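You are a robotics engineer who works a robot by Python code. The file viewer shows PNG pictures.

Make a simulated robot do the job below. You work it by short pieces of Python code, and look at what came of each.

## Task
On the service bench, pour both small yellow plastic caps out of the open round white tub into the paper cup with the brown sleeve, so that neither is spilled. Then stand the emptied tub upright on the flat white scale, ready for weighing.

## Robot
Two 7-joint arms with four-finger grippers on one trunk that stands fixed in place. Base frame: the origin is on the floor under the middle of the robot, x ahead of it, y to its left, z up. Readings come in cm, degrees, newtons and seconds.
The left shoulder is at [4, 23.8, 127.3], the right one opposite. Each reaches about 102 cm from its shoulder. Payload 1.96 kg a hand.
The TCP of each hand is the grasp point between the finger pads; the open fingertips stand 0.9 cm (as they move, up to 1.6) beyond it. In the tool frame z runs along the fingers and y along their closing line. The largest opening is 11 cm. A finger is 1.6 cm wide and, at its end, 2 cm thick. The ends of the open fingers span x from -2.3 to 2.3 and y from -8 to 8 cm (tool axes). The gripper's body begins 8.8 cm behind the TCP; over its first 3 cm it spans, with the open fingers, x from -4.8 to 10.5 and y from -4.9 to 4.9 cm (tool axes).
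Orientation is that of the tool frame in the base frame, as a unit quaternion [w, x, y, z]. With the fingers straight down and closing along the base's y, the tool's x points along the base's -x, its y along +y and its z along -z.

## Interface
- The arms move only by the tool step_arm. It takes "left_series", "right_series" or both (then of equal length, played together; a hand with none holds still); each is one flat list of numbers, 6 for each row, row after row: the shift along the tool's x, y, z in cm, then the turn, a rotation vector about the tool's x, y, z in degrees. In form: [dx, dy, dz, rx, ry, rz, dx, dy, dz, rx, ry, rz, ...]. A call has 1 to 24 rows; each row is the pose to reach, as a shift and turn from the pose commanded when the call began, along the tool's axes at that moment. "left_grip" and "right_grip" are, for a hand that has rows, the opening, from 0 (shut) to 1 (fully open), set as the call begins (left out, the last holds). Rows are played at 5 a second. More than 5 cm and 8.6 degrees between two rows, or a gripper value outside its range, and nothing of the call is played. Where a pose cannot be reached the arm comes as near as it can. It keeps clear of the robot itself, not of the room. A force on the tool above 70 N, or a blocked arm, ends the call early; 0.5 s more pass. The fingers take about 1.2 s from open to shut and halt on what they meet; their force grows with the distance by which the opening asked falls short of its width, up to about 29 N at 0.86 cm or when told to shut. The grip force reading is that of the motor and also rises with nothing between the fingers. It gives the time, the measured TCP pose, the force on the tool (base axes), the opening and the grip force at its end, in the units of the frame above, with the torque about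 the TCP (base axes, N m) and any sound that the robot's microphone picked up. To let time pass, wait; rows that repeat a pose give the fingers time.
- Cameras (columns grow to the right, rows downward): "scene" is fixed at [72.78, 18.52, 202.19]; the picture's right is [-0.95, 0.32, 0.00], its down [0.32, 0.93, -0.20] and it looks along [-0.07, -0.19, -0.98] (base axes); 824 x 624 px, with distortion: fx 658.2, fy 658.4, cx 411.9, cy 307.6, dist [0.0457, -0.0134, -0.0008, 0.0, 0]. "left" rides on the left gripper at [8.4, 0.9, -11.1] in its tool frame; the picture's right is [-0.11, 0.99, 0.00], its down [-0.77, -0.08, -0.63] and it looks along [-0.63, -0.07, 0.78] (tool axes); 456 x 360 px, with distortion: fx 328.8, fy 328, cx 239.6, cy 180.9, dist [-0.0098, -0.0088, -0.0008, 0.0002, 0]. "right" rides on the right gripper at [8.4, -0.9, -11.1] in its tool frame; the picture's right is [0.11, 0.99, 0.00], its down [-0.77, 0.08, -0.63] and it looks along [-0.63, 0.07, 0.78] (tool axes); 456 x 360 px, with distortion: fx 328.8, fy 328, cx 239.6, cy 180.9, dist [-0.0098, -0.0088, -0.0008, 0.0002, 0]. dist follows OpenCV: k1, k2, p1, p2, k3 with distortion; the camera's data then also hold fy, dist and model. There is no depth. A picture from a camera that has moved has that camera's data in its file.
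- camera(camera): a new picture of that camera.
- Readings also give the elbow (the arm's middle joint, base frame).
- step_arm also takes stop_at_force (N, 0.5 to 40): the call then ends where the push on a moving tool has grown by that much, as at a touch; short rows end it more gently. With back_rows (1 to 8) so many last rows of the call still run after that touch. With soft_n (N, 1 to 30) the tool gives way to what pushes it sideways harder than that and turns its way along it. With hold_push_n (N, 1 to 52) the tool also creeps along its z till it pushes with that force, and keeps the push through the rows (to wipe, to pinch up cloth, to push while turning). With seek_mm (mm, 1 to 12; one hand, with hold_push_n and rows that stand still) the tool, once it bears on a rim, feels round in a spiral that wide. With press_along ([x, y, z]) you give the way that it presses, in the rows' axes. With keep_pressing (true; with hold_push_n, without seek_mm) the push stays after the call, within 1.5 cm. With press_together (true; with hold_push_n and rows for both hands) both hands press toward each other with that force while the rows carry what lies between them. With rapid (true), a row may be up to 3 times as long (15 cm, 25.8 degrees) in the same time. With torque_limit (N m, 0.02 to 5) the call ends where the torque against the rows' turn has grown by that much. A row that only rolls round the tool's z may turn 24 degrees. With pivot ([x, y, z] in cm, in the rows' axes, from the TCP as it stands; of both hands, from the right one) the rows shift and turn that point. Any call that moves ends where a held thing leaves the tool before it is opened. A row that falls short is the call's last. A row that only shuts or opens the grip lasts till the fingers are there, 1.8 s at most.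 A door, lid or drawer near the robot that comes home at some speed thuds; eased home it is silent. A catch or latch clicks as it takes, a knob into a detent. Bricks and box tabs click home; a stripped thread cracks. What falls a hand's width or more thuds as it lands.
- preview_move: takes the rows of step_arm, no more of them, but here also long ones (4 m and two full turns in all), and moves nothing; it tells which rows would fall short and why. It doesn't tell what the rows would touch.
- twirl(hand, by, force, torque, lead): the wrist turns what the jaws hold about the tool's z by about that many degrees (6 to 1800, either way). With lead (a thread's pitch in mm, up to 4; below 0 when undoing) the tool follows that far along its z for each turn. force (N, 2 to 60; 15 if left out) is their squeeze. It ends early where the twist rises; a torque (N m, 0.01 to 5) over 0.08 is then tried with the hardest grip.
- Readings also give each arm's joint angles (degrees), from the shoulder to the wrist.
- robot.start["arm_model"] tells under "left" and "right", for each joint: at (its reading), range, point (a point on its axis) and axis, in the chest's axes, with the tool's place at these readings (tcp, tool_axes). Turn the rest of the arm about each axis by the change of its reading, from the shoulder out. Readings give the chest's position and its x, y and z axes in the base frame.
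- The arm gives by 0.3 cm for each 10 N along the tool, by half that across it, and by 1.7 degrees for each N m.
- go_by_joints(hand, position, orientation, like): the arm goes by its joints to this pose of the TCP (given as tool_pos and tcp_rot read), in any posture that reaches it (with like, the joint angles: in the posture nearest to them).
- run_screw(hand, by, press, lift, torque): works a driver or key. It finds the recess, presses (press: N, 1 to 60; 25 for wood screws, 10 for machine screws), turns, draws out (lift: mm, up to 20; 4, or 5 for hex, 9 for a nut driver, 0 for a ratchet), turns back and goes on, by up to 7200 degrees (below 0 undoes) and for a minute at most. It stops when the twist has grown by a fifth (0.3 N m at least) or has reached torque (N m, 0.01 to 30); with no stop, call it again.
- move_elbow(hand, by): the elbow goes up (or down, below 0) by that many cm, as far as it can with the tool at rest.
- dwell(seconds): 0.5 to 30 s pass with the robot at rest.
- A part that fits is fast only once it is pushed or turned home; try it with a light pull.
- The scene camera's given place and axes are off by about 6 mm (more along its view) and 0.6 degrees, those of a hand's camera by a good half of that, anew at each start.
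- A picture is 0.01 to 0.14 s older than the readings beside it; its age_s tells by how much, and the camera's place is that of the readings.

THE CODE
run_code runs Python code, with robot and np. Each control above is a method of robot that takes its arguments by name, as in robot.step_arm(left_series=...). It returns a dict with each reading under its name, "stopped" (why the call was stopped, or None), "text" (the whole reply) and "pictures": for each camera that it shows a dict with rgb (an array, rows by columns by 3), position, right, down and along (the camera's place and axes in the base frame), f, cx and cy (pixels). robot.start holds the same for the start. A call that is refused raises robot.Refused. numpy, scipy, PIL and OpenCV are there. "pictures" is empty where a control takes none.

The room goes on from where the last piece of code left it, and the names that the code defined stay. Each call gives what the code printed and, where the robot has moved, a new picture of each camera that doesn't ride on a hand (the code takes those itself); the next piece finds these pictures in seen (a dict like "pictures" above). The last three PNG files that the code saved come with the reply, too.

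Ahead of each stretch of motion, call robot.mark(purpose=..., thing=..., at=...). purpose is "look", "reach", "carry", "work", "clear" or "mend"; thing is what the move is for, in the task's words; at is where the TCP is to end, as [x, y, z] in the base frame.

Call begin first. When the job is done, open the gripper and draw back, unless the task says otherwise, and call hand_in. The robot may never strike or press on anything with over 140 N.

Request:
begin()

```text
The code runs in /workdir/runs/start0.
clock: 0.0
left_tool_pos: [39.28, 21.24, 131.16]
left_tcp_rot: [0.0, 0.0, 1.0, 0.0]
left_ft_force: [-0.6, -0.5, -0.1]
left_torque: [-0.01, 0.03, -0.01]
left_opening: 10.98
left_grip_force: 0.0
left_joint angles: [111.0, 44.7, -68.8, 122.8, -111.6, 142.1, -148.3]
left_elbow: [35.13, 52.84, 140.42]
right_tool_pos: [33.38, -14.88, 131.73]
right_tcp_rot: [-0.001, 0.001, 1.0, 0.001]
right_ft_force: [-0.4, -1.3, 0.1]
right_torque: [-0.02, 0.0, 0.01]
right_opening: 11.0
right_grip_force: 0.0
right_joint angles: [115.9, 36.6, -68.9, 128.5, -96.3, 129.2, -125.6]
right_elbow: [37.24, -47.72, 144.86]
chest position: [-0.0, 0.06, 127.27]
chest axes: [[1.0, 0.0, 0.0], [0.0, 1.0, 0.0], [0.0, 0.0, 1.0]]
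at 0 s; pictures: scene
```

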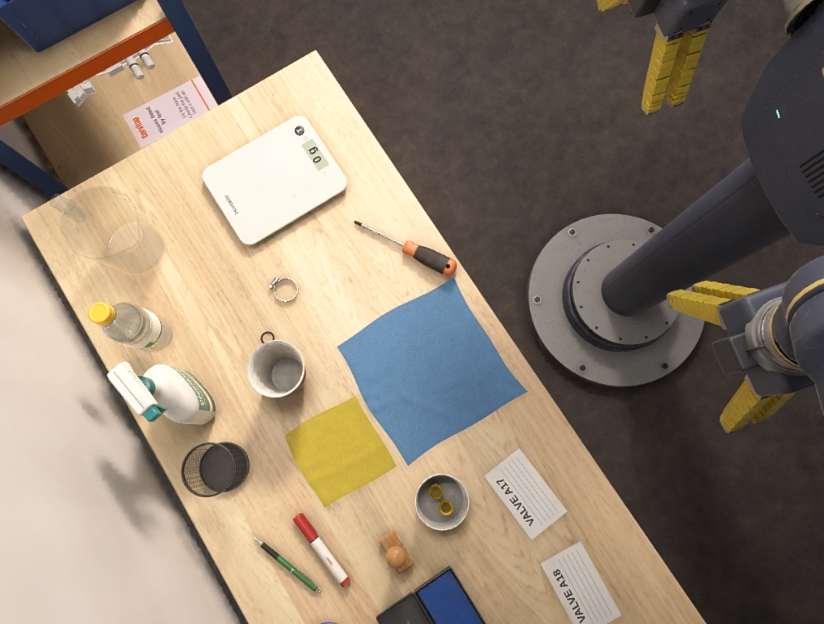

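```python
import numpy as np, cv2
from PIL import Image
print(robot.start.keys())
for k,v in robot.start.items():
    if k not in('pictures','text'): print(k,v)
p=robot.start['pictures']['scene']
print({k:v for k,v in p.items() if k!='rgb'})
im=Image.fromarray(p['rgb'])
im.resize((1648,1248),Image.LANCZOS).save('s.png')
l=robot.camera(camera='left'); r=robot.camera(camera='right')
Image.fromarray(np.hstack([l['pictures']['left']['rgb'],r['pictures']['right']['rgb']])).resize((1824,720),Image.LANCZOS).save('h.png')
print({k:v for k,v in l['pictures']['left'].items() if k!='rgb'})
im.crop((220,300,500,560)).resize((1400,1300),Image.LANCZOS).save('c.png')
```

```text
dict_keys(['stopped', 'text', 'clock', 'left_tool_pos', 'left_tcp_rot', 'left_ft_force', 'left_torque', 'left_opening', 'left_grip_force', 'left_joint angles', 'left_elbow', 'right_tool_pos', 'right_tcp_rot', 'right_ft_force', 'right_torque', 'right_opening', 'right_grip_force', 'right_joint angles', 'right_elbow', 'chest position', 'chest axes', 'pictures', 'arm_model'])
stopped None
clock 0.0
left_tool_pos [39.28, 21.24, 131.16]
left_tcp_rot [0.0, 0.0, 1.0, 0.0]
left_ft_force [-0.6, -0.5, -0.1]
left_torque [-0.01, 0.03, -0.01]
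left_opening 10.98
left_grip_force 0.0
left_joint angles [111.0, 44.7, -68.8, 122.8, -111.6, 142.1, -148.3]
left_elbow [35.13, 52.84, 140.42]
right_tool_pos [33.38, -14.88, 131.73]
right_tcp_rot [-0.001, 0.001, 1.0, 0.001]
right_ft_force [-0.4, -1.3, 0.1]
right_torque [-0.02, 0.0, 0.01]
right_opening 11.0
right_grip_force 0.0
right_joint angles [115.9, 36.6, -68.9, 128.5, -96.3, 129.2, -125.6]
right_elbow [37.24, -47.72, 144.86]
chest position [-0.0, 0.06, 127.27]
chest axes [[1.0, 0.0, 0.0], [0.0, 1.0, 0.0], [0.0, 0.0, 1.0]]
arm_model {'left': {'at': [110.95, 44.7, -68.81, 122.84, -111.63, 142.13, -148.3], 'range': [[-66.0, 170.0], [-23.0, 147.0], [-147.0, 147.0], [2.0, 144.0], [-164.0, 164.0], [-164.0, 164.0], [-172.0, 172.0]], 'point': [[4.0, 16.11, 0.0], [4.0, 23.83, 0.0], [12.81, 33.17, 3.37], [34.97, 52.76, 13.14], [38.19, 43.22, 18.64], [39.27, 21.3, 26.65], [39.26, 21.3, 21.15]], 'axis': [[0.0, -1.0, 0.0], [-0.3576, 0.0, 0.9339], [-0.6638, -0.7034, -0.2542], [0.5708, -0.2569, -0.7798], [-0.046, 0.9383, -0.3428], [0.4547, 0.7377, 0.4991], [0.0006, 0.0011, 1.0]], 'slides': [False, False, False, False, False, False, False], 'tcp': [39.25, 21.28, 3.86], 'tool_axes': [[-1.0, -0.0008, 0.0006], [-0.0008, 1.0, -0.0011], [-0.0006, -0.0011, -1.0]]}, 'right': {'at': [115.95, 36.63, -68.87, 128.51, -96.27, 129.16, -125.63], 'range': [[-66.0, 170.0], [-23.0, 147.0], [-147.0, 147.0], [2.0, 144.0], [-164.0, 164.0], [-164.0, 164.0], [-172.0, 172.0]], 'point': [[4.0, -16.11, 0.0], [4.0, -23.83, 0.0], [13.58, -31.75, 4.66], [37.07, -47.76, 17.42], [37.65, -37.24, 21.97], [33.42, -14.88, 27.24], [33.41, -14.87, 21.74]], 'axis': [[0.0, -1.0, 0.0], [0.4375, 0.0, -0.8992], [0.7216, -0.5967, 0.3511], [-0.6015, -0.2893, 0.7446], [-0.1812, 0.9572, 0.2256], [-0.7035, 0.5068, -0.4983], [-0.0011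, 0.0021, -1.0]], 'slides': [False, False, False, False, False, False, False], 'tcp': [33.39, -14.83, 4.46], 'tool_axes': [[-1.0, 0.0018, 0.0011], [0.0018, 1.0, 0.0021], [-0.0011, 0.0021, -1.0]]}}
{'position': array([ 72.78,  18.52, 202.19]), 'right': array([-0.9459,  0.3244,  0.    ]), 'down': array([ 0.3176,  0.9261, -0.2034]), 'along': array([-0.066 , -0.1924, -0.9791]), 'f': 658.2, 'cx': 411.9, 'cy': 307.6, 'fy': 658.4, 'dist': array([ 0.0457, -0.0134, -0.0008,  0.    ,  0.    ]), 'model': 'radial', 'age_s': 0.055}
{'position': array([ 30.75,  22.15, 142.28]), 'right': array([ 0.1052,  0.9945, -0.0013]), 'down': array([ 0.7726, -0.0809,  0.6299]), 'along': array([ 0.6262, -0.0671, -0.7767]), 'f': 328.8, 'cx': 239.6, 'cy': 180.9, 'fy': 328.0, 'dist': array([-0.0098, -0.0088, -0.0008,  0.0002,  0.    ]), 'model': 'radial', 'age_s': 0.043}
at 0 s; pictures: s.png, h.png, c.png
```

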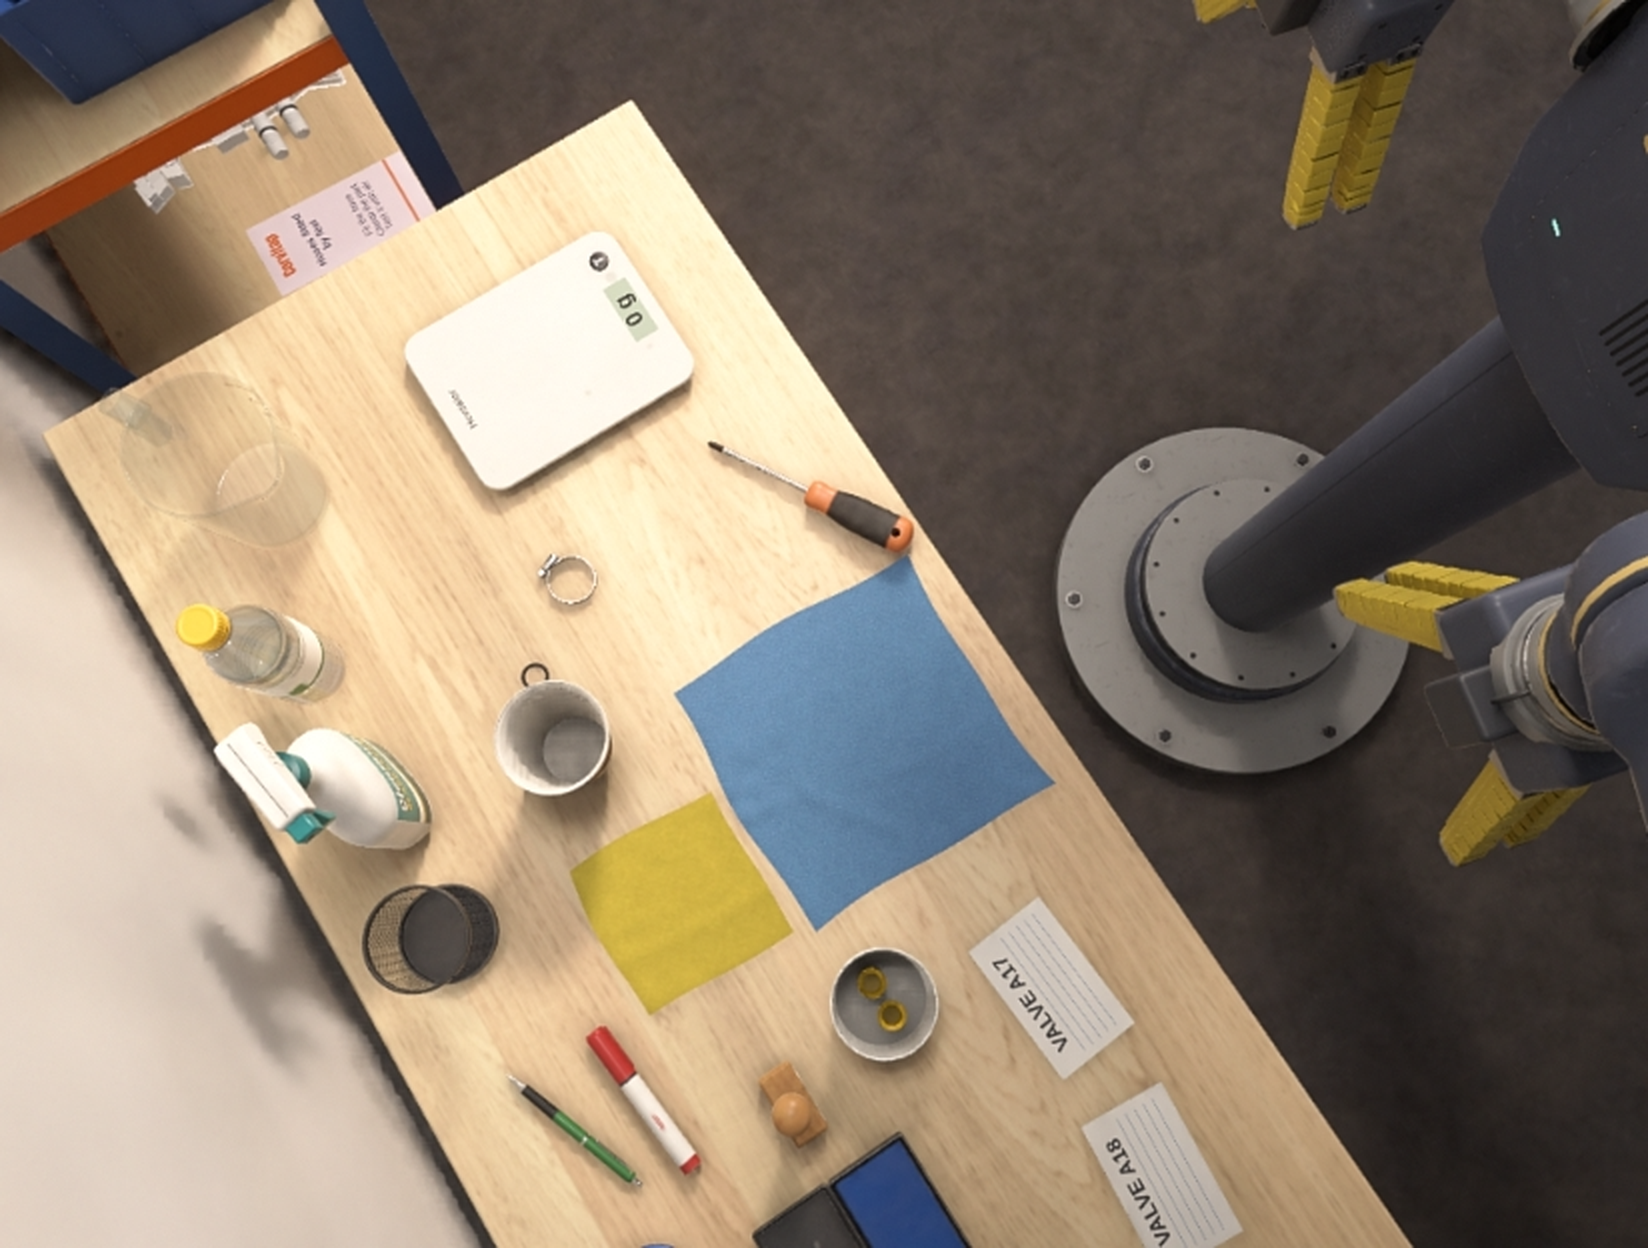

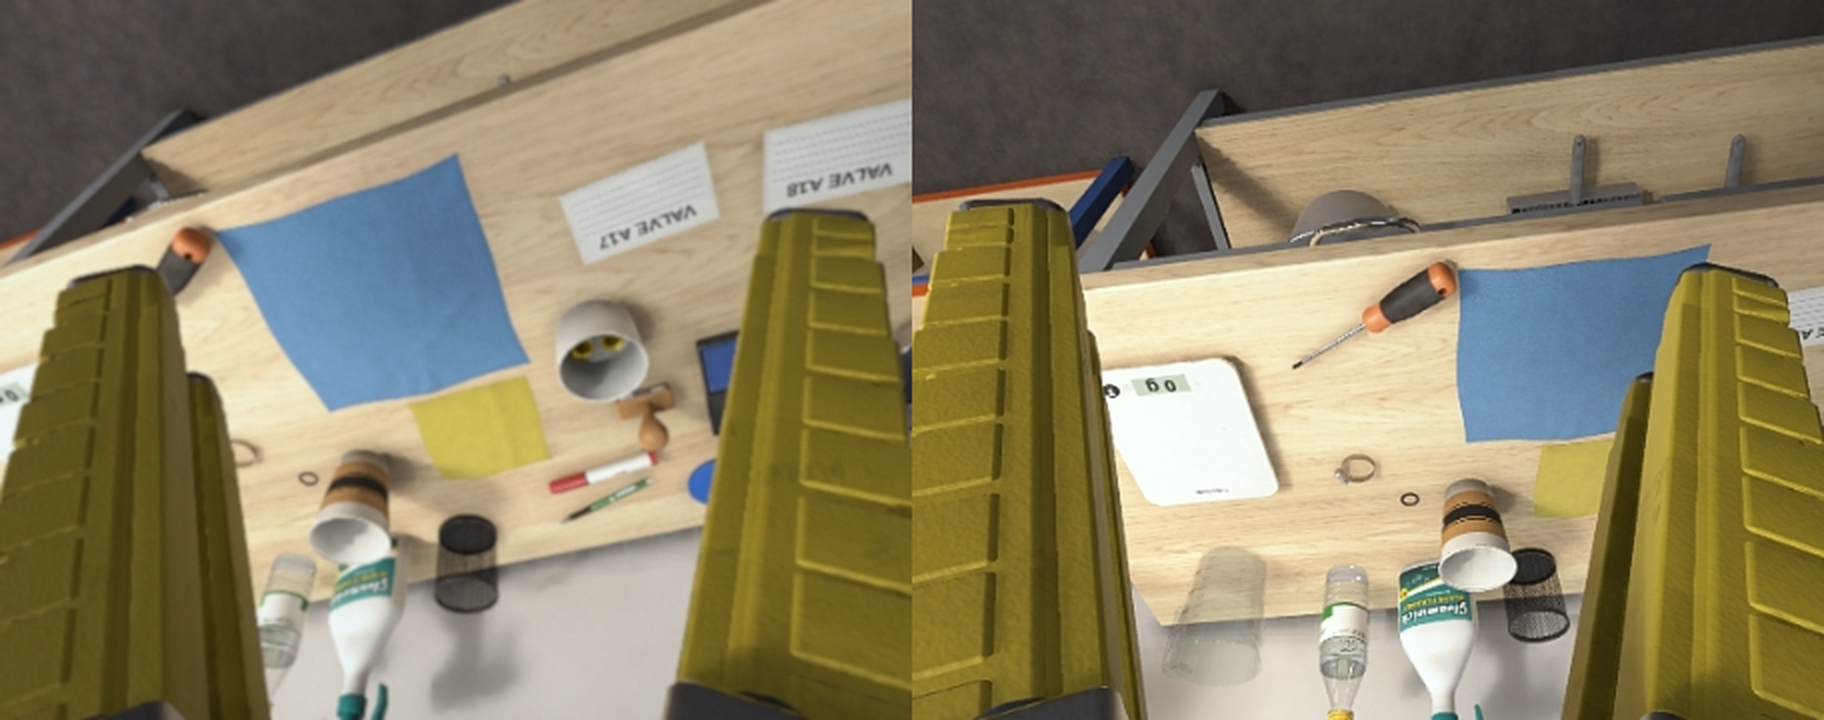

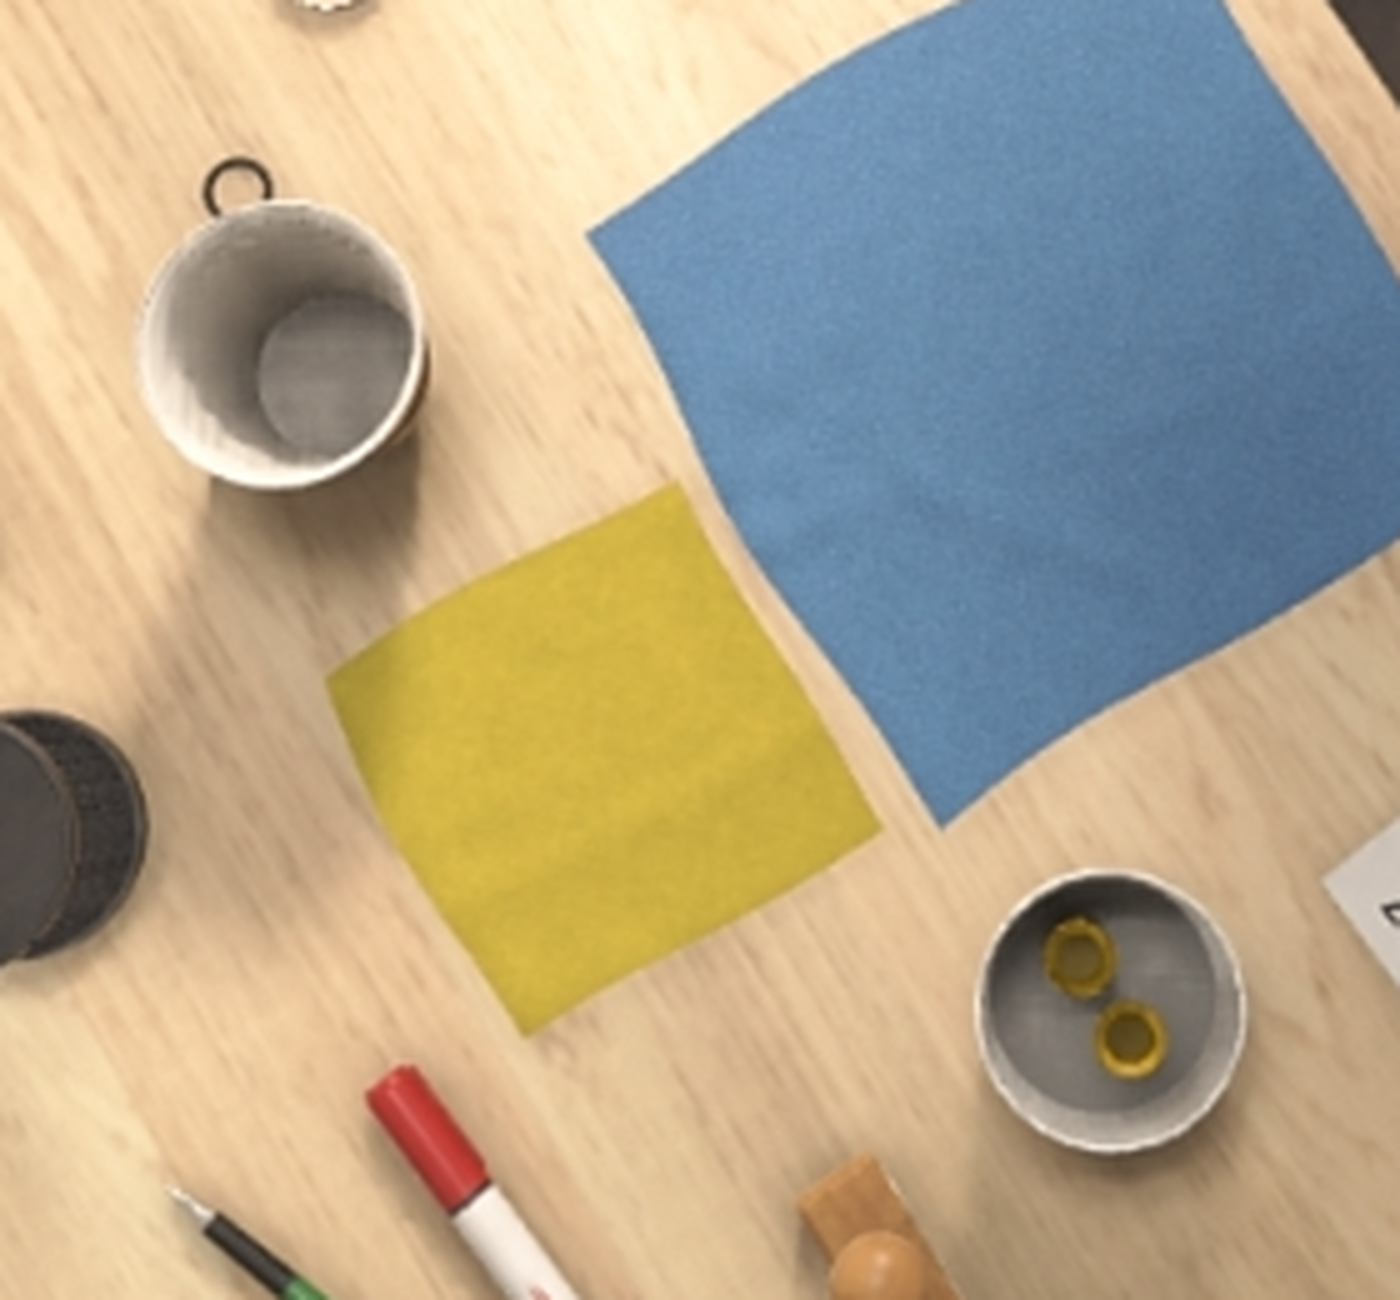

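```python
S0=p; L0=l['pictures']['left']; R0=r['pictures']['right']
def ray(c,u,v):
    K=np.array([[c['f'],0,c['cx']],[0,c.get('fy',c['f']),c['cy']],[0,0,1]])
    x,y=cv2.undistortPoints(np.array([[[u,v]]],float),K,np.array(c['dist'],float))[0,0]
    d=x*np.array(c['right'])+y*np.array(c['down'])+np.array(c['along'])
    return np.array(c['position'],float),d/np.linalg.norm(d)
def onz(c,u,v,z):
    o,d=ray(c,u,v); return o+d*(z-o[2])/d[2]
def proj(c,P):
    P=np.atleast_2d(P)-np.array(c['position'])
    M=np.array([c['right'],c['down'],c['along']])
    Q=P@M.T
    K=np.array([[c['f'],0,c['cx']],[0,c.get('fy',c['f']),c['cy']],[0,0,1]])
    return cv2.projectPoints(Q.reshape(-1,1,3),np.zeros(3),np.zeros(3),K,np.array(c['dist'],float))[0].reshape(-1,2)
def tri(obs):
    A=np.zeros((3,3));b=np.zeros(3);rs=[]
    for c,u,v in obs:
        o,d=ray(c,u,v);M=np.eye(3)-np.outer(d,d);A+=M;b+=M@o;rs.append((o,M))
    P=np.linalg.solve(A,b)
    return P.round(2),[round(float(np.linalg.norm(M@(P-o))),2) for o,M in rs]
def h(x): return (x+0.5)/2-0.5
def Sx(u,v): return (S0,h(u),h(v))
def Lx(u,v): return (L0,h(u),h(v))
def Rx(u,v): return (R0,h(u-912),h(v))
print('blue1',tri([Sx(909,556),Lx(216,232),Rx(1458,270)]))
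print('blue2',tri([Sx(1054,783),Lx(457,154),Rx(1711,244)]))
print('blue3',tri([Sx(817,931),Lx(529,362)]))
print('blue4',tri([Sx(675,693),Lx(329,411),Rx(1467,441)]))
print('oring',tri([Sx(535,676),Lx(308,478),Rx(1410,498)]))
print('yel',tri([Sx(792,931),Lx(526,377)]),tri([Sx(650,1014),Lx(550,457)]))
print('card',tri([Sx(969,951),Lx(558,196)]),tri([Sx(1067,1078),Lx(719,218)]),tri([Sx(1038,897),Lx(558,196)]))
print('sd tip',tri([Sx(710,445),Rx(1294,367)]))
def crop(c,box,k,name=None,pts=None):
    im=Image.fromarray(c['rgb']).crop(box).resize(((box[2]-box[0])*k,(box[3]-box[1])*k),Image.BICUBIC)
    a=np.array(im)
    if pts is not None:
        for q in pts:
            cv2.circle(a,(int(round((q[0]-box[0]+.5)*k-.5)),int(round((q[1]-box[1]+.5)*k-.5))),1,(255,0,0),-1)
    if name: Image.fromarray(a).save(name)
    return a
crop(L0,(260,135,360,235),10,'a.png');crop(L0,(130,205,230,305),10,'b.png');crop(R0,(230,220,330,320),10,'c.png')
```

```text
blue1 (array([56.6 , -5.89, 88.1 ]), [0.8, 0.87, 0.3])
blue2 (array([51.44, 17.13, 88.37]), [0.73, 0.85, 0.18])
blue3 (array([74.46, 22.09, 88.65]), [0.58, 0.58])
blue4 (array([79.86, -0.98, 88.05]), [0.66, 0.69, 0.15])
oring (array([90.96, -6.44, 88.  ]), [0.61, 0.64, 0.18])
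yel (array([76.45, 21.53, 88.71]), [0.7, 0.7]) (array([89.69, 23.82, 88.3 ]), [0.5, 0.5])
card (array([61.92, 27.64, 76.39]), [0.44, 0.44]) (array([58.93, 39.37, 90.2 ]), [0.57, 0.57]) (array([55.98, 25.56, 88.94]), [0.68, 0.68])
sd tip (array([ 69.76, -21.6 ,  89.34]), [0.19, 0.19])
at 0 s; pictures: a.png, b.png, c.png
```

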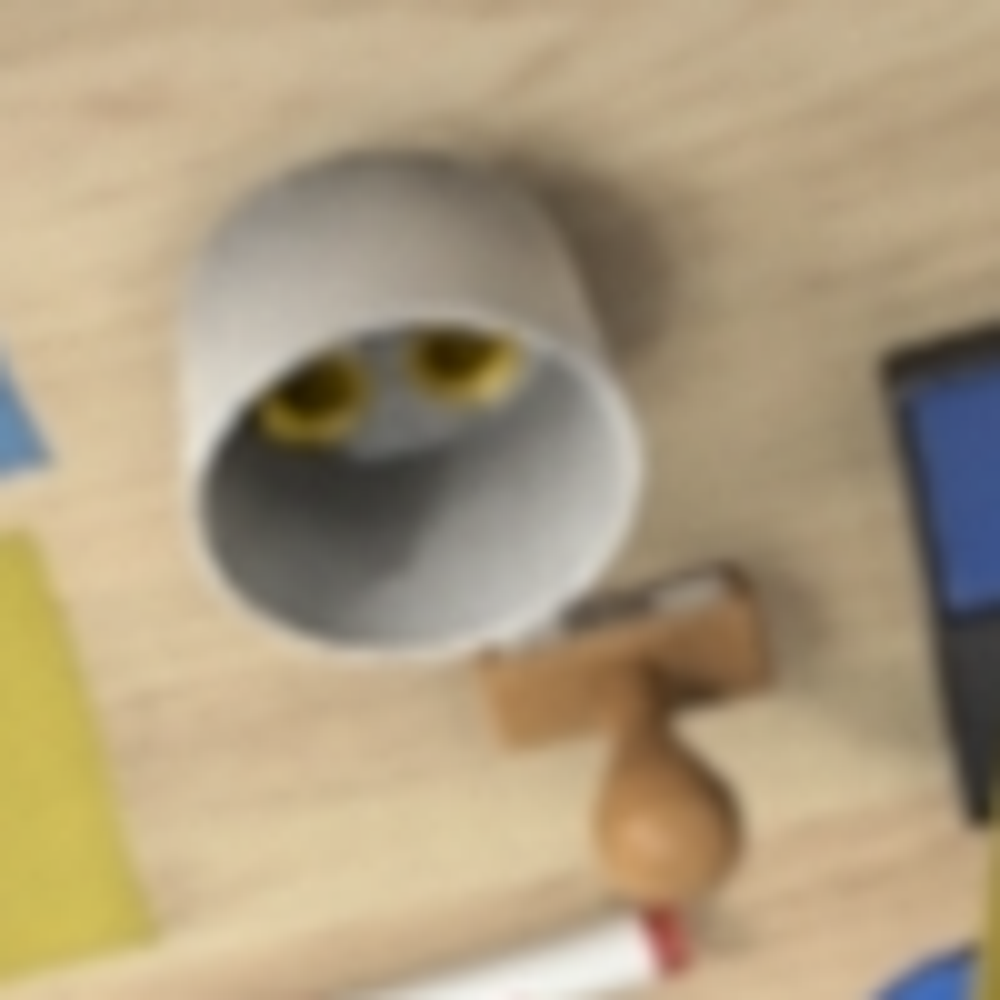

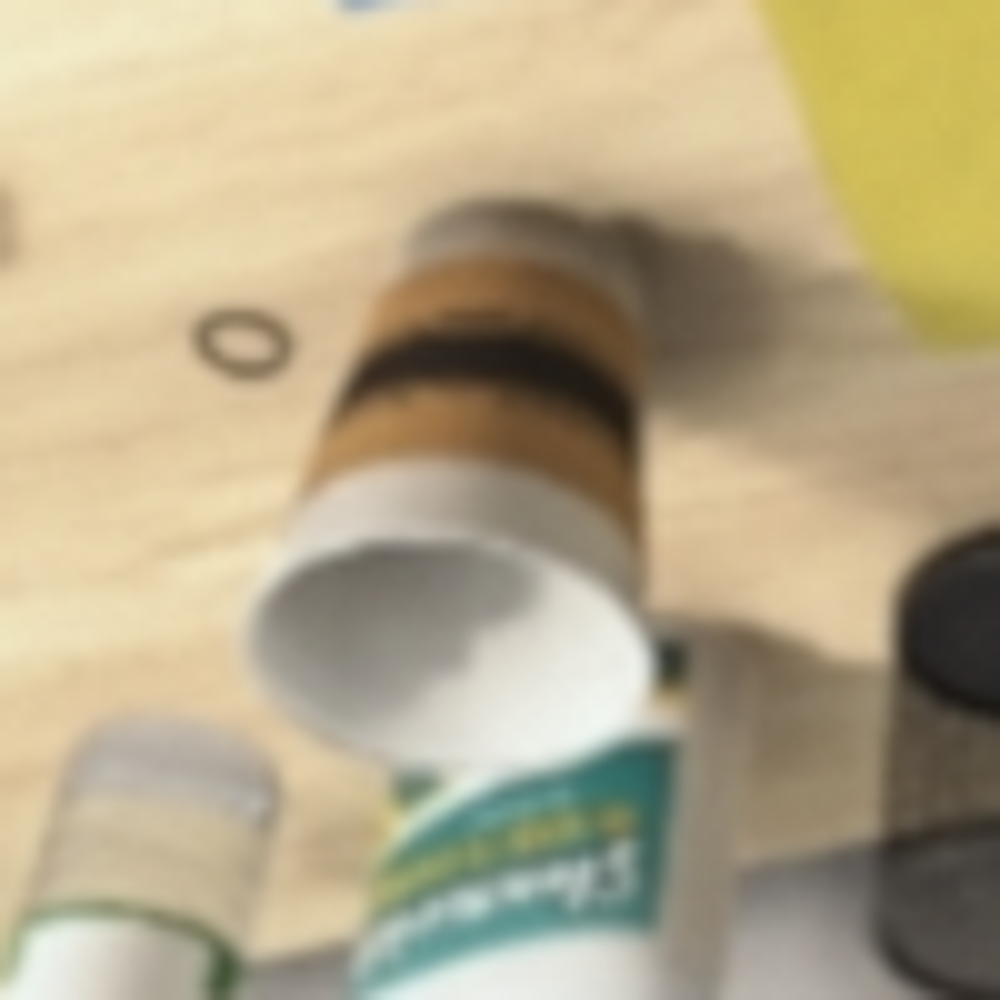

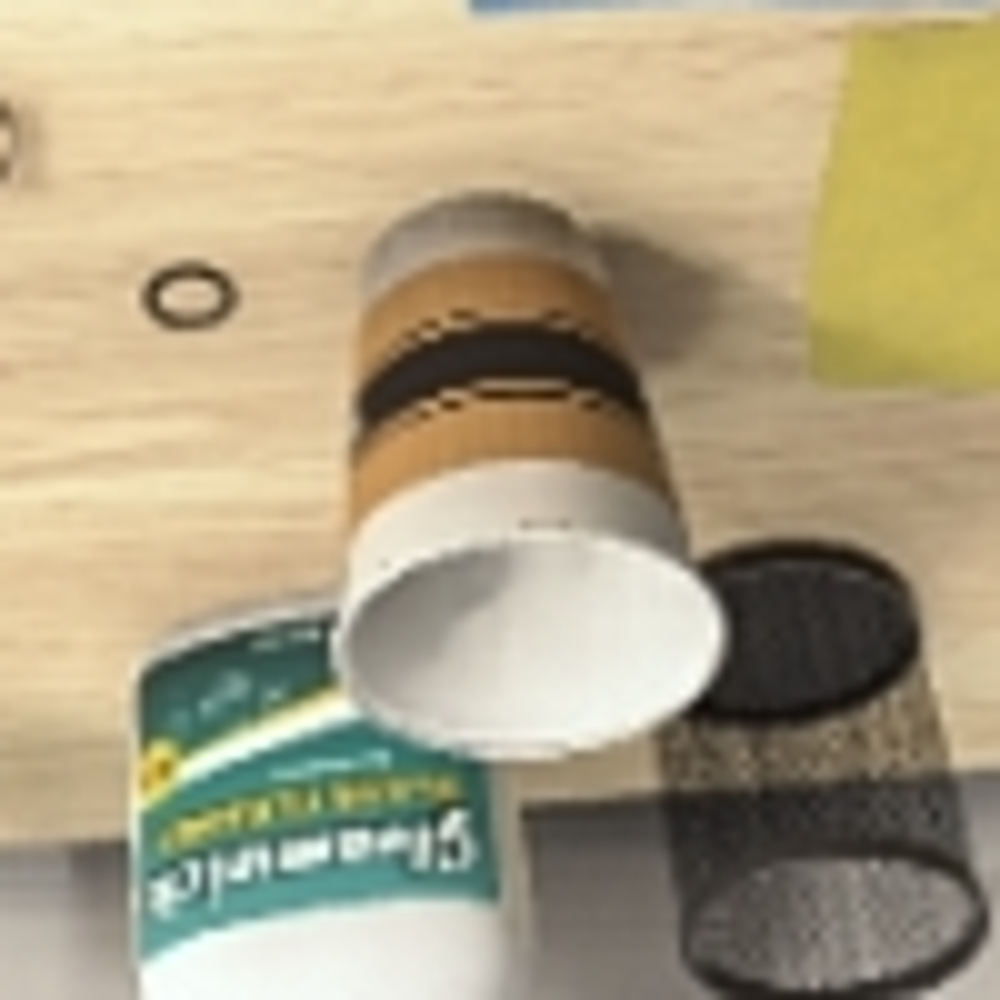

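```python
from scipy.optimize import least_squares
from scipy.spatial.transform import Rotation as Rot, Slerp
def adj(c,x):
    c2=dict(c); M=np.array([c['right'],c['down'],c['along']]).T
    M2=M@Rot.from_rotvec(np.radians(x[3:6])).as_matrix()
    c2['position']=np.array(c['position'])+M@x[:3]
    c2['right'],c2['down'],c2['along']=M2.T
    return c2
obs=[[Sx(909,556),Lx(216,232),Rx(1458,270)],[Sx(1054,783),Lx(457,154),Rx(1711,244)],[Sx(817,931),Lx(529,362)],[Sx(675,693),Lx(329,411),Rx(1467,441)],
[(S0,220+238.5/5-.5,300+190.5/5-.5),(L0,130+24.3-.5,205+34.4-.5),(R0,230+19.0-.5,220+29.6-.5)],[Sx(792,931),Lx(526,377)],[Sx(650,1014),Lx(550,457)],
[Sx(1038,897),Lx(558,196)],[Sx(969,951),Lx(584,264)],[Sx(1067,1078),Lx(719,218)],[Sx(1134,1023),Lx(703,142)],[Sx(711,792),Lx(410,405),Rx(1541,445)],[Sx(570,872),Lx(446,480),Rx(1534,517)],[Sx(1159,1083),Lx(765,130)]]
def cams(x): return {id(S0):adj(S0,x[:6]),id(L0):adj(L0,x[6:12]),id(R0):adj(R0,x[12:18])}
def res(x):
    cs=cams(x); out=[]
    for i,o in enumerate(obs):
        P=np.array([x[19+2*i],x[20+2*i],x[18]])
        for c,u,v in o: out+=list((proj(cs[id(c)],P)[0]-[u,v])/0.6)
    out+=list(x[:6]/[.4,.4,.7,.4,.4,.4])+list(x[6:18]/([.22,.22,.35,.22,.22,.22]*2))
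    return np.array(out)
x0=np.r_[np.zeros(18),88.3,np.concatenate([tri(o)[0][:2] for o in obs])]
s=least_squares(res,x0,loss='soft_l1'); print(s.x[:19].round(2)); print(res(s.x).round(1))
print(np.sqrt(np.diag(np.linalg.inv(s.jac.T@s.jac)))[18:23])
cs=cams(s.x); S1,L1,R1=cs[id(S0)],cs[id(L0)],cs[id(R0)]; xS,xL,xR=s.x[:6],s.x[6:12],s.x[12:18]
def cp(box,k,pts): return [(box[0]+(a+.5)/k-.5,box[1]+(b+.5)/k-.5) for a,b in pts]
def fitcirc(data,x0):
    def f(x):
        return np.array([np.linalg.norm(onz(c,u,v,x[2])[:2]-x[:2])-x[3] for c,pts in data for u,v in pts])
    s=least_squares(f,x0); return s.x.round(2),np.abs(s.fun).max().round(2)
tubS=cp((220,300),5,[(975,1010),(1247,1010),(1110,869),(1110,1153),(1207,1110),(1014,912),(1015,1110),(1206,911)])
tubL=cp((260,135),10,[(187,500),(644,465),(420,308),(400,660),(250,615),(600,575),(580,350),(260,372)])
cupS=cp((220,300),5,[(138,345),(425,345),(282,200),(280,491),(180,447),(383,447),(383,243),(181,243)])
cupL=cp((130,205),10,[(243,635),(655,665),(420,523),(470,780),(310,735),(590,572),(300,552),(610,742)])
cupR=cp((230,220),10,[(333,655),(729,630),(545,528),(520,760),(400,565),(660,555),(670,712),(390,728)])
print('tub',fitcirc([(S1,tubS),(L1,tubL)],[70,30,95,4]))
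print('cup',fitcirc([(S1,cupS),(L1,cupL),(R1,cupR)],[90,0,100,4]))
print('tub raw',fitcirc([(S0,tubS),(L0,tubL)],[70,30,95,4]))
print('cup raw',fitcirc([(S0,cupS),(L0,cupL),(R0,cupR)],[90,0,100,4]))
```

```text
[-2.000e-01  8.000e-02 -2.800e-01 -5.400e-01 -7.000e-02  3.600e-01
 -1.300e-01 -2.000e-02 -8.000e-02 -1.300e-01 -1.300e-01 -2.600e-01
  1.200e-01 -2.000e-02  6.000e-02  1.000e-02  1.200e-01  6.000e-02
  8.772e+01]
[-1.4  0.1 -0.4 -0.1  0.8 -0.8  0.4  0.2  0.1 -0.2 -0.6  0.5 -0.2 -0.5
  0.8 -0.1  0.5  0.   0.3  0.2 -0.7  0.3  0.1  0.1  0.2  0.2 -0.5 -0.3
 -0.1  0.4 -0.5 -0.4  0.1 -0.6  0.9  0.8  0.3 -0.4  0.3  0.4 -0.1 -0.1
  0.1 -0.1 -1.   0.4 -0.2 -3.  -0.1  0.4 -0.4 -0.3 -0.3  0.1 -1.1 -0.6
  0.9  0.5 -0.1 -0.2 -0.1  0.7  0.6 -0.4  2.   0.  -0.3  1.3 -0.5  0.2
 -0.4 -1.4 -0.2  0.9 -0.6 -0.1 -0.2 -0.6 -0.6 -1.2  0.5 -0.1  0.2  0.
  0.6  0.3]
[0.62317179 0.37183658 0.30549954 0.33363421 0.30938944]
tub (array([72.03, 29.36, 93.56,  4.34]), np.float64(0.09))
cup (array([89.87,  1.26, 98.85,  4.56]), np.float64(0.24))
tub raw (array([71.12, 28.88, 94.59,  4.28]), np.float64(0.64))
cup raw (array([89.3 ,  1.04, 99.09,  4.54]), np.float64(0.66))
at 0 s; pictures: none, as the robot has not moved
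```

```python
np.set_printoptions(suppress=True,precision=2,linewidth=160)
def circ(c,r,n=72): 
    t=np.linspace(0,2*np.pi,n,endpoint=False); return np.c_[c[0]+r*np.cos(t),c[1]+r*np.sin(t),np.full(n,c[2])]
ZB=87.72
a=crop(L0,(260,135,360,235),8,None,proj(L1,np.vstack([circ([72.03,29.36,93.56],4.34),circ([72.03,29.36,ZB],4.0)])))
b=crop(S0,(392,452,492,552),8,None,proj(S1,np.vstack([circ([72.03,29.36,93.56],4.34),circ([72.03,29.36,ZB+.2],3.8)])))
Image.fromarray(np.hstack([a,b])).save('a.png')
C=np.vstack([circ([89.87,1.26,98.85],4.56),circ([89.87,1.26,ZB],3.0)])
Image.fromarray(np.hstack([crop(L0,(130,205,230,305),6,None,proj(L1,C)),crop(R0,(230,220,330,320),6,None,proj(R1,C)),crop(S0,(227,320,327,420),6,None,proj(S1,C))])).save('b.png')
def S1x(u,v): return (S1,h(u),h(v))
def L1x(u,v): return (L1,h(u),h(v))
def R1x(u,v): return (R1,h(u-912),h(v))
print('scale button',tri([S1x(598,261),R1x(1111,391)]),'logo',tri([S1x(462,409),R1x(1212,491)]),'0',tri([S1x(633,319),R1x(1170,385)]))
for q in [(606,223),(701,372),(494,497),(398,345)]: print('scale corner',onz(*S1x(*q),ZB+2))
for q in [(632,100),(44,433),(1410,1246),(495,1246)]: print('bench',onz(*S1x(*q),ZB))
print('stamp knob',tri([S1x(791,1113),L1x(653,435)]))
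print('bottle cap',tri([S1x(200,625),R1x(1341,718)]))
print('spray neck',tri([S1x(292,768),R1x(1443,718),L1x(352,705)]))
print('pen cup',tri([S1x(416,938),R1x(1539,624),L1x(466,594)]))
print('ink',onz(*S1x(900,1133),ZB+1),onz(*S1x(968,1246),ZB+1))
print('screwdr',onz(*S1x(900,535),ZB+1.5))
Image.fromarray(np.hstack([crop(S0,(190,100,360,270),5),crop(R0,(60,130,230,300),5)])).save('c.png')
```

```text
scale button (array([ 74.56, -40.66,  89.82]), [0.02, 0.02]) logo (array([ 90.34, -31.06,  89.68]), [0.1, 0.1]) 0 (array([ 73.26, -34.34,  89.58]), [0.03, 0.03])
scale corner [ 72.74 -44.07  89.72]
scale corner [ 69.02 -27.45  89.72]
scale corner [ 90.   -22.36  89.72]
scale corner [ 94.07 -38.85  89.72]
bench [ 66.56 -56.37  87.72]
bench [126.61 -41.98  87.72]
bench [38.56 61.01 87.72]
bench [107.81  37.07  87.72]
stamp knob (array([81.65, 34.67, 93.68]), [0.05, 0.05])
bottle cap (array([109.94, -13.17, 107.85]), [0.29, 0.29])
spray neck (array([106.09,  -0.84, 109.09]), [0.16, 0.25, 0.34])
pen cup (array([104.56,  12.44,  96.97]), [0.09, 0.14, 0.06])
ink [74.18 39.72 88.72] [71.94 49.4  88.72]
screwdr [57.13 -7.33 89.22]
at 0 s; pictures: a.png, b.png, c.png
```

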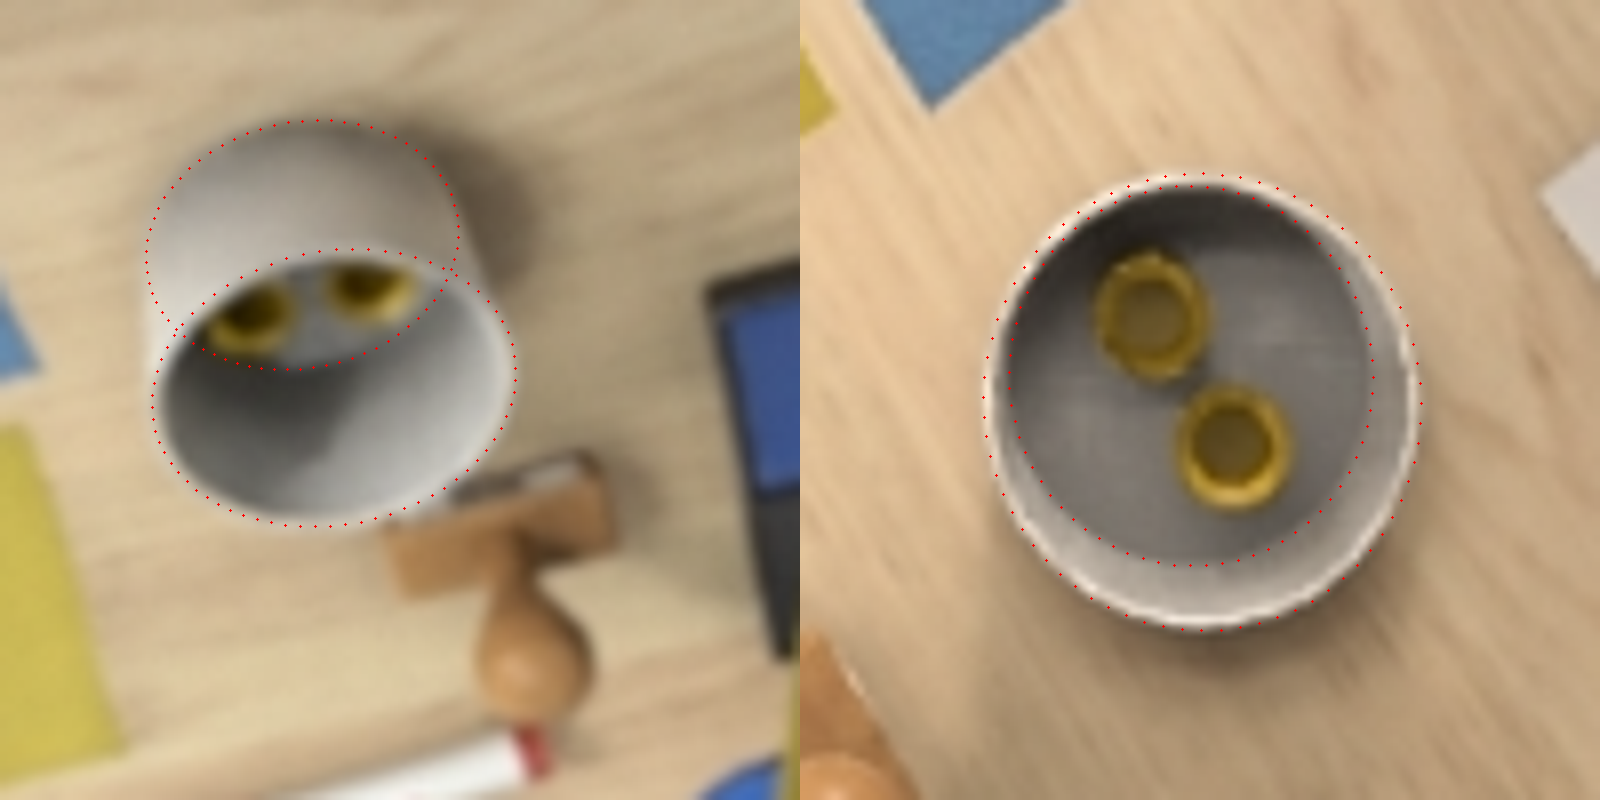

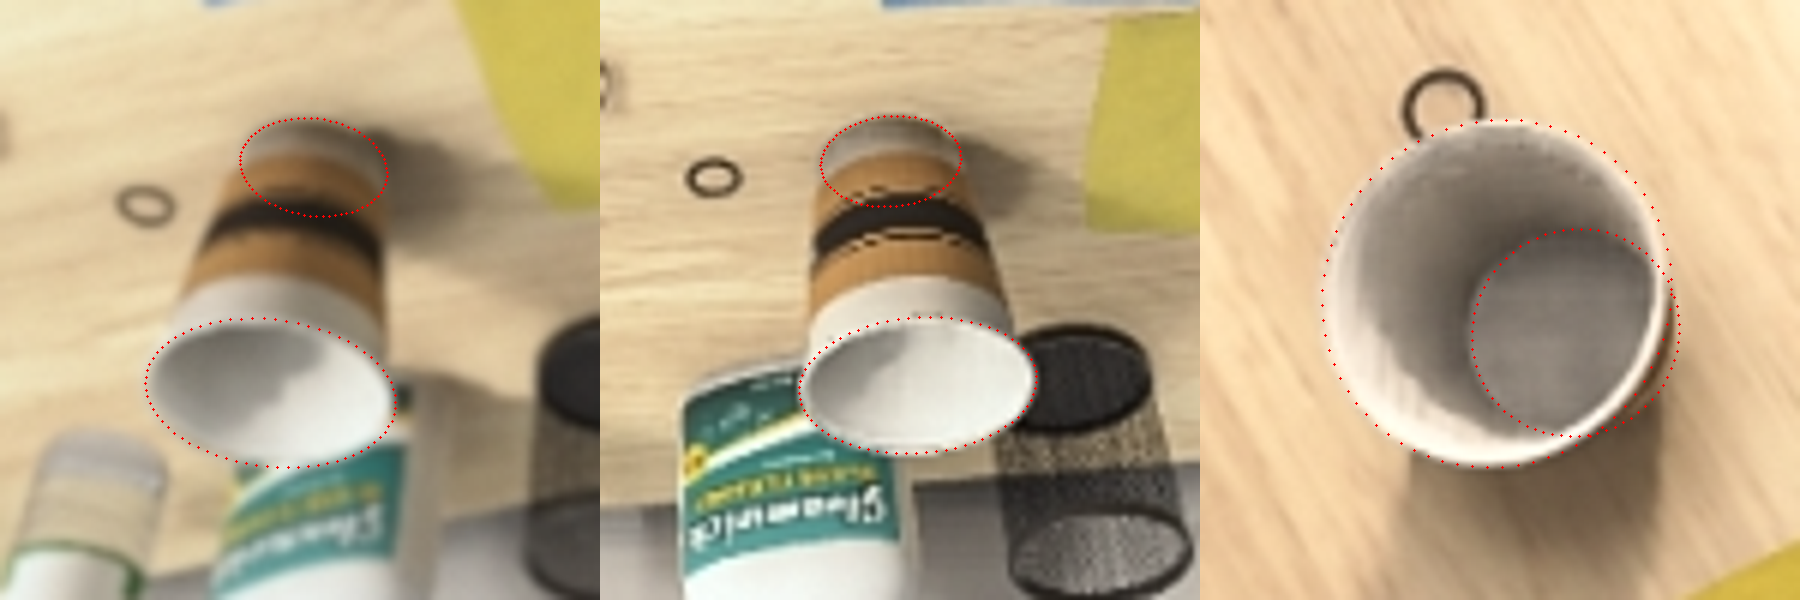

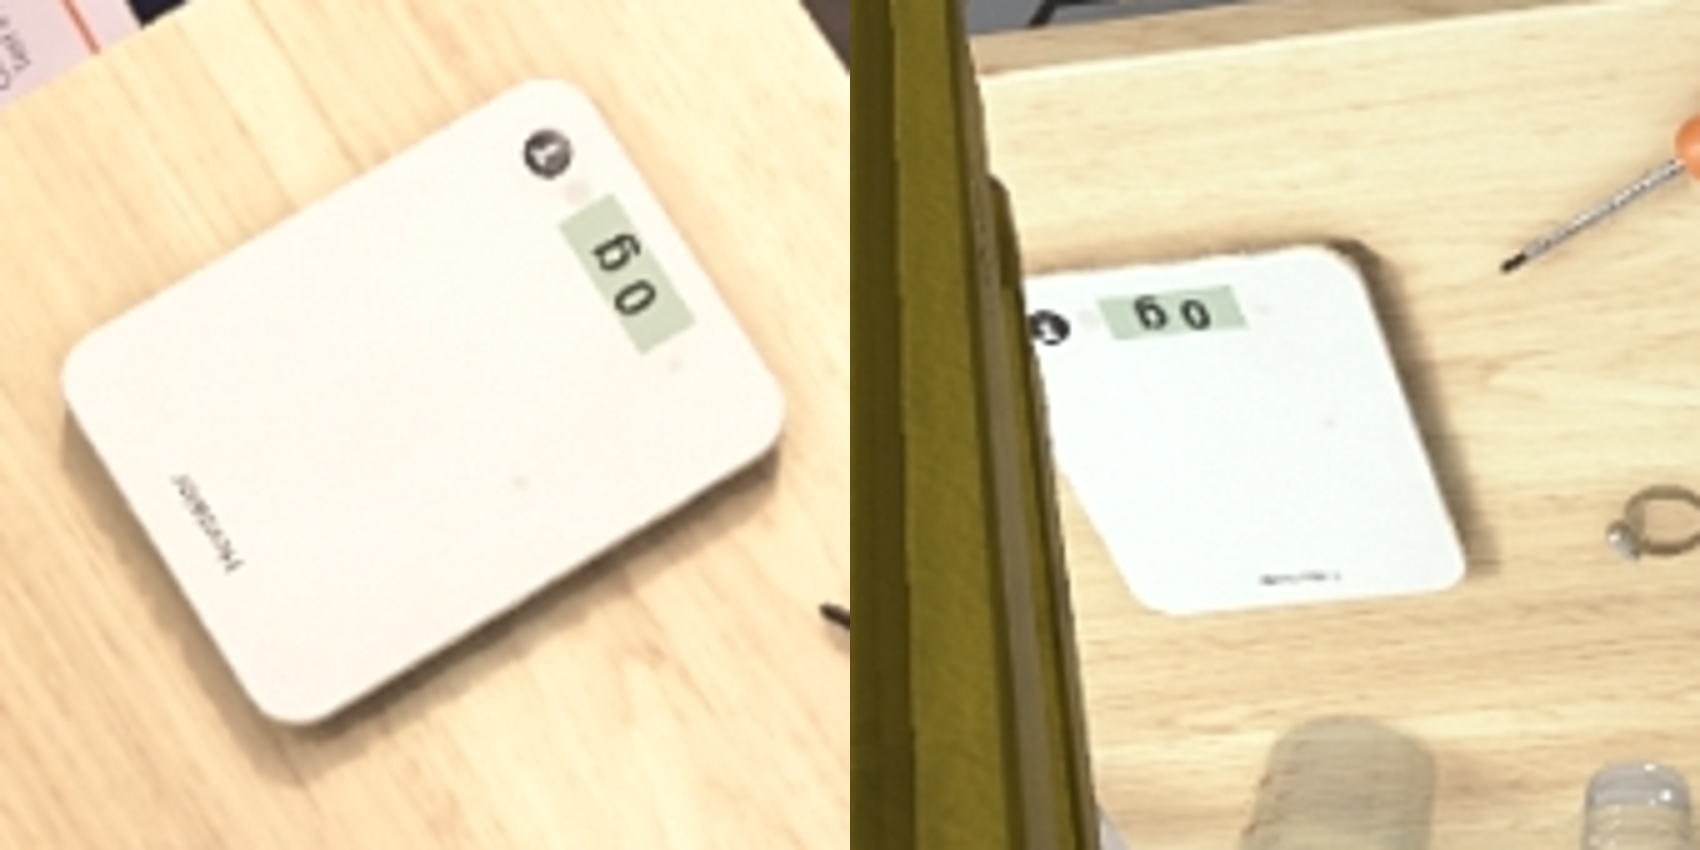

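```python
def Rq(q): return Rot.from_quat([q[1],q[2],q[3],q[0]])
st=robot.start
pL=np.array(st['left_tool_pos']);RL=Rq(st['left_tcp_rot']).as_matrix()
pR=np.array(st['right_tool_pos']);RR=Rq(st['right_tcp_rot']).as_matrix()
T=np.array([[x,y,0.9] for x in(-2.3,2.3) for y in(-8,-5.5,5.5,8)]+[[x,y,-8.8] for x in(-4.8,0,4.8,10.5) for y in(-4.9,4.9)])
crop(S0,(650,250,824,450),6,'a.png',proj(S1,T@RL.T+pL))
crop(S0,(580,0,740,130),8,'b.png',proj(S1,T@RR.T+pR))
crop(R0,(0,0,456,360),3,'c.png',proj(R1,T[:8]@RR.T+pR));
```

```text
at 0 s; pictures: a.png, b.png, c.png
```

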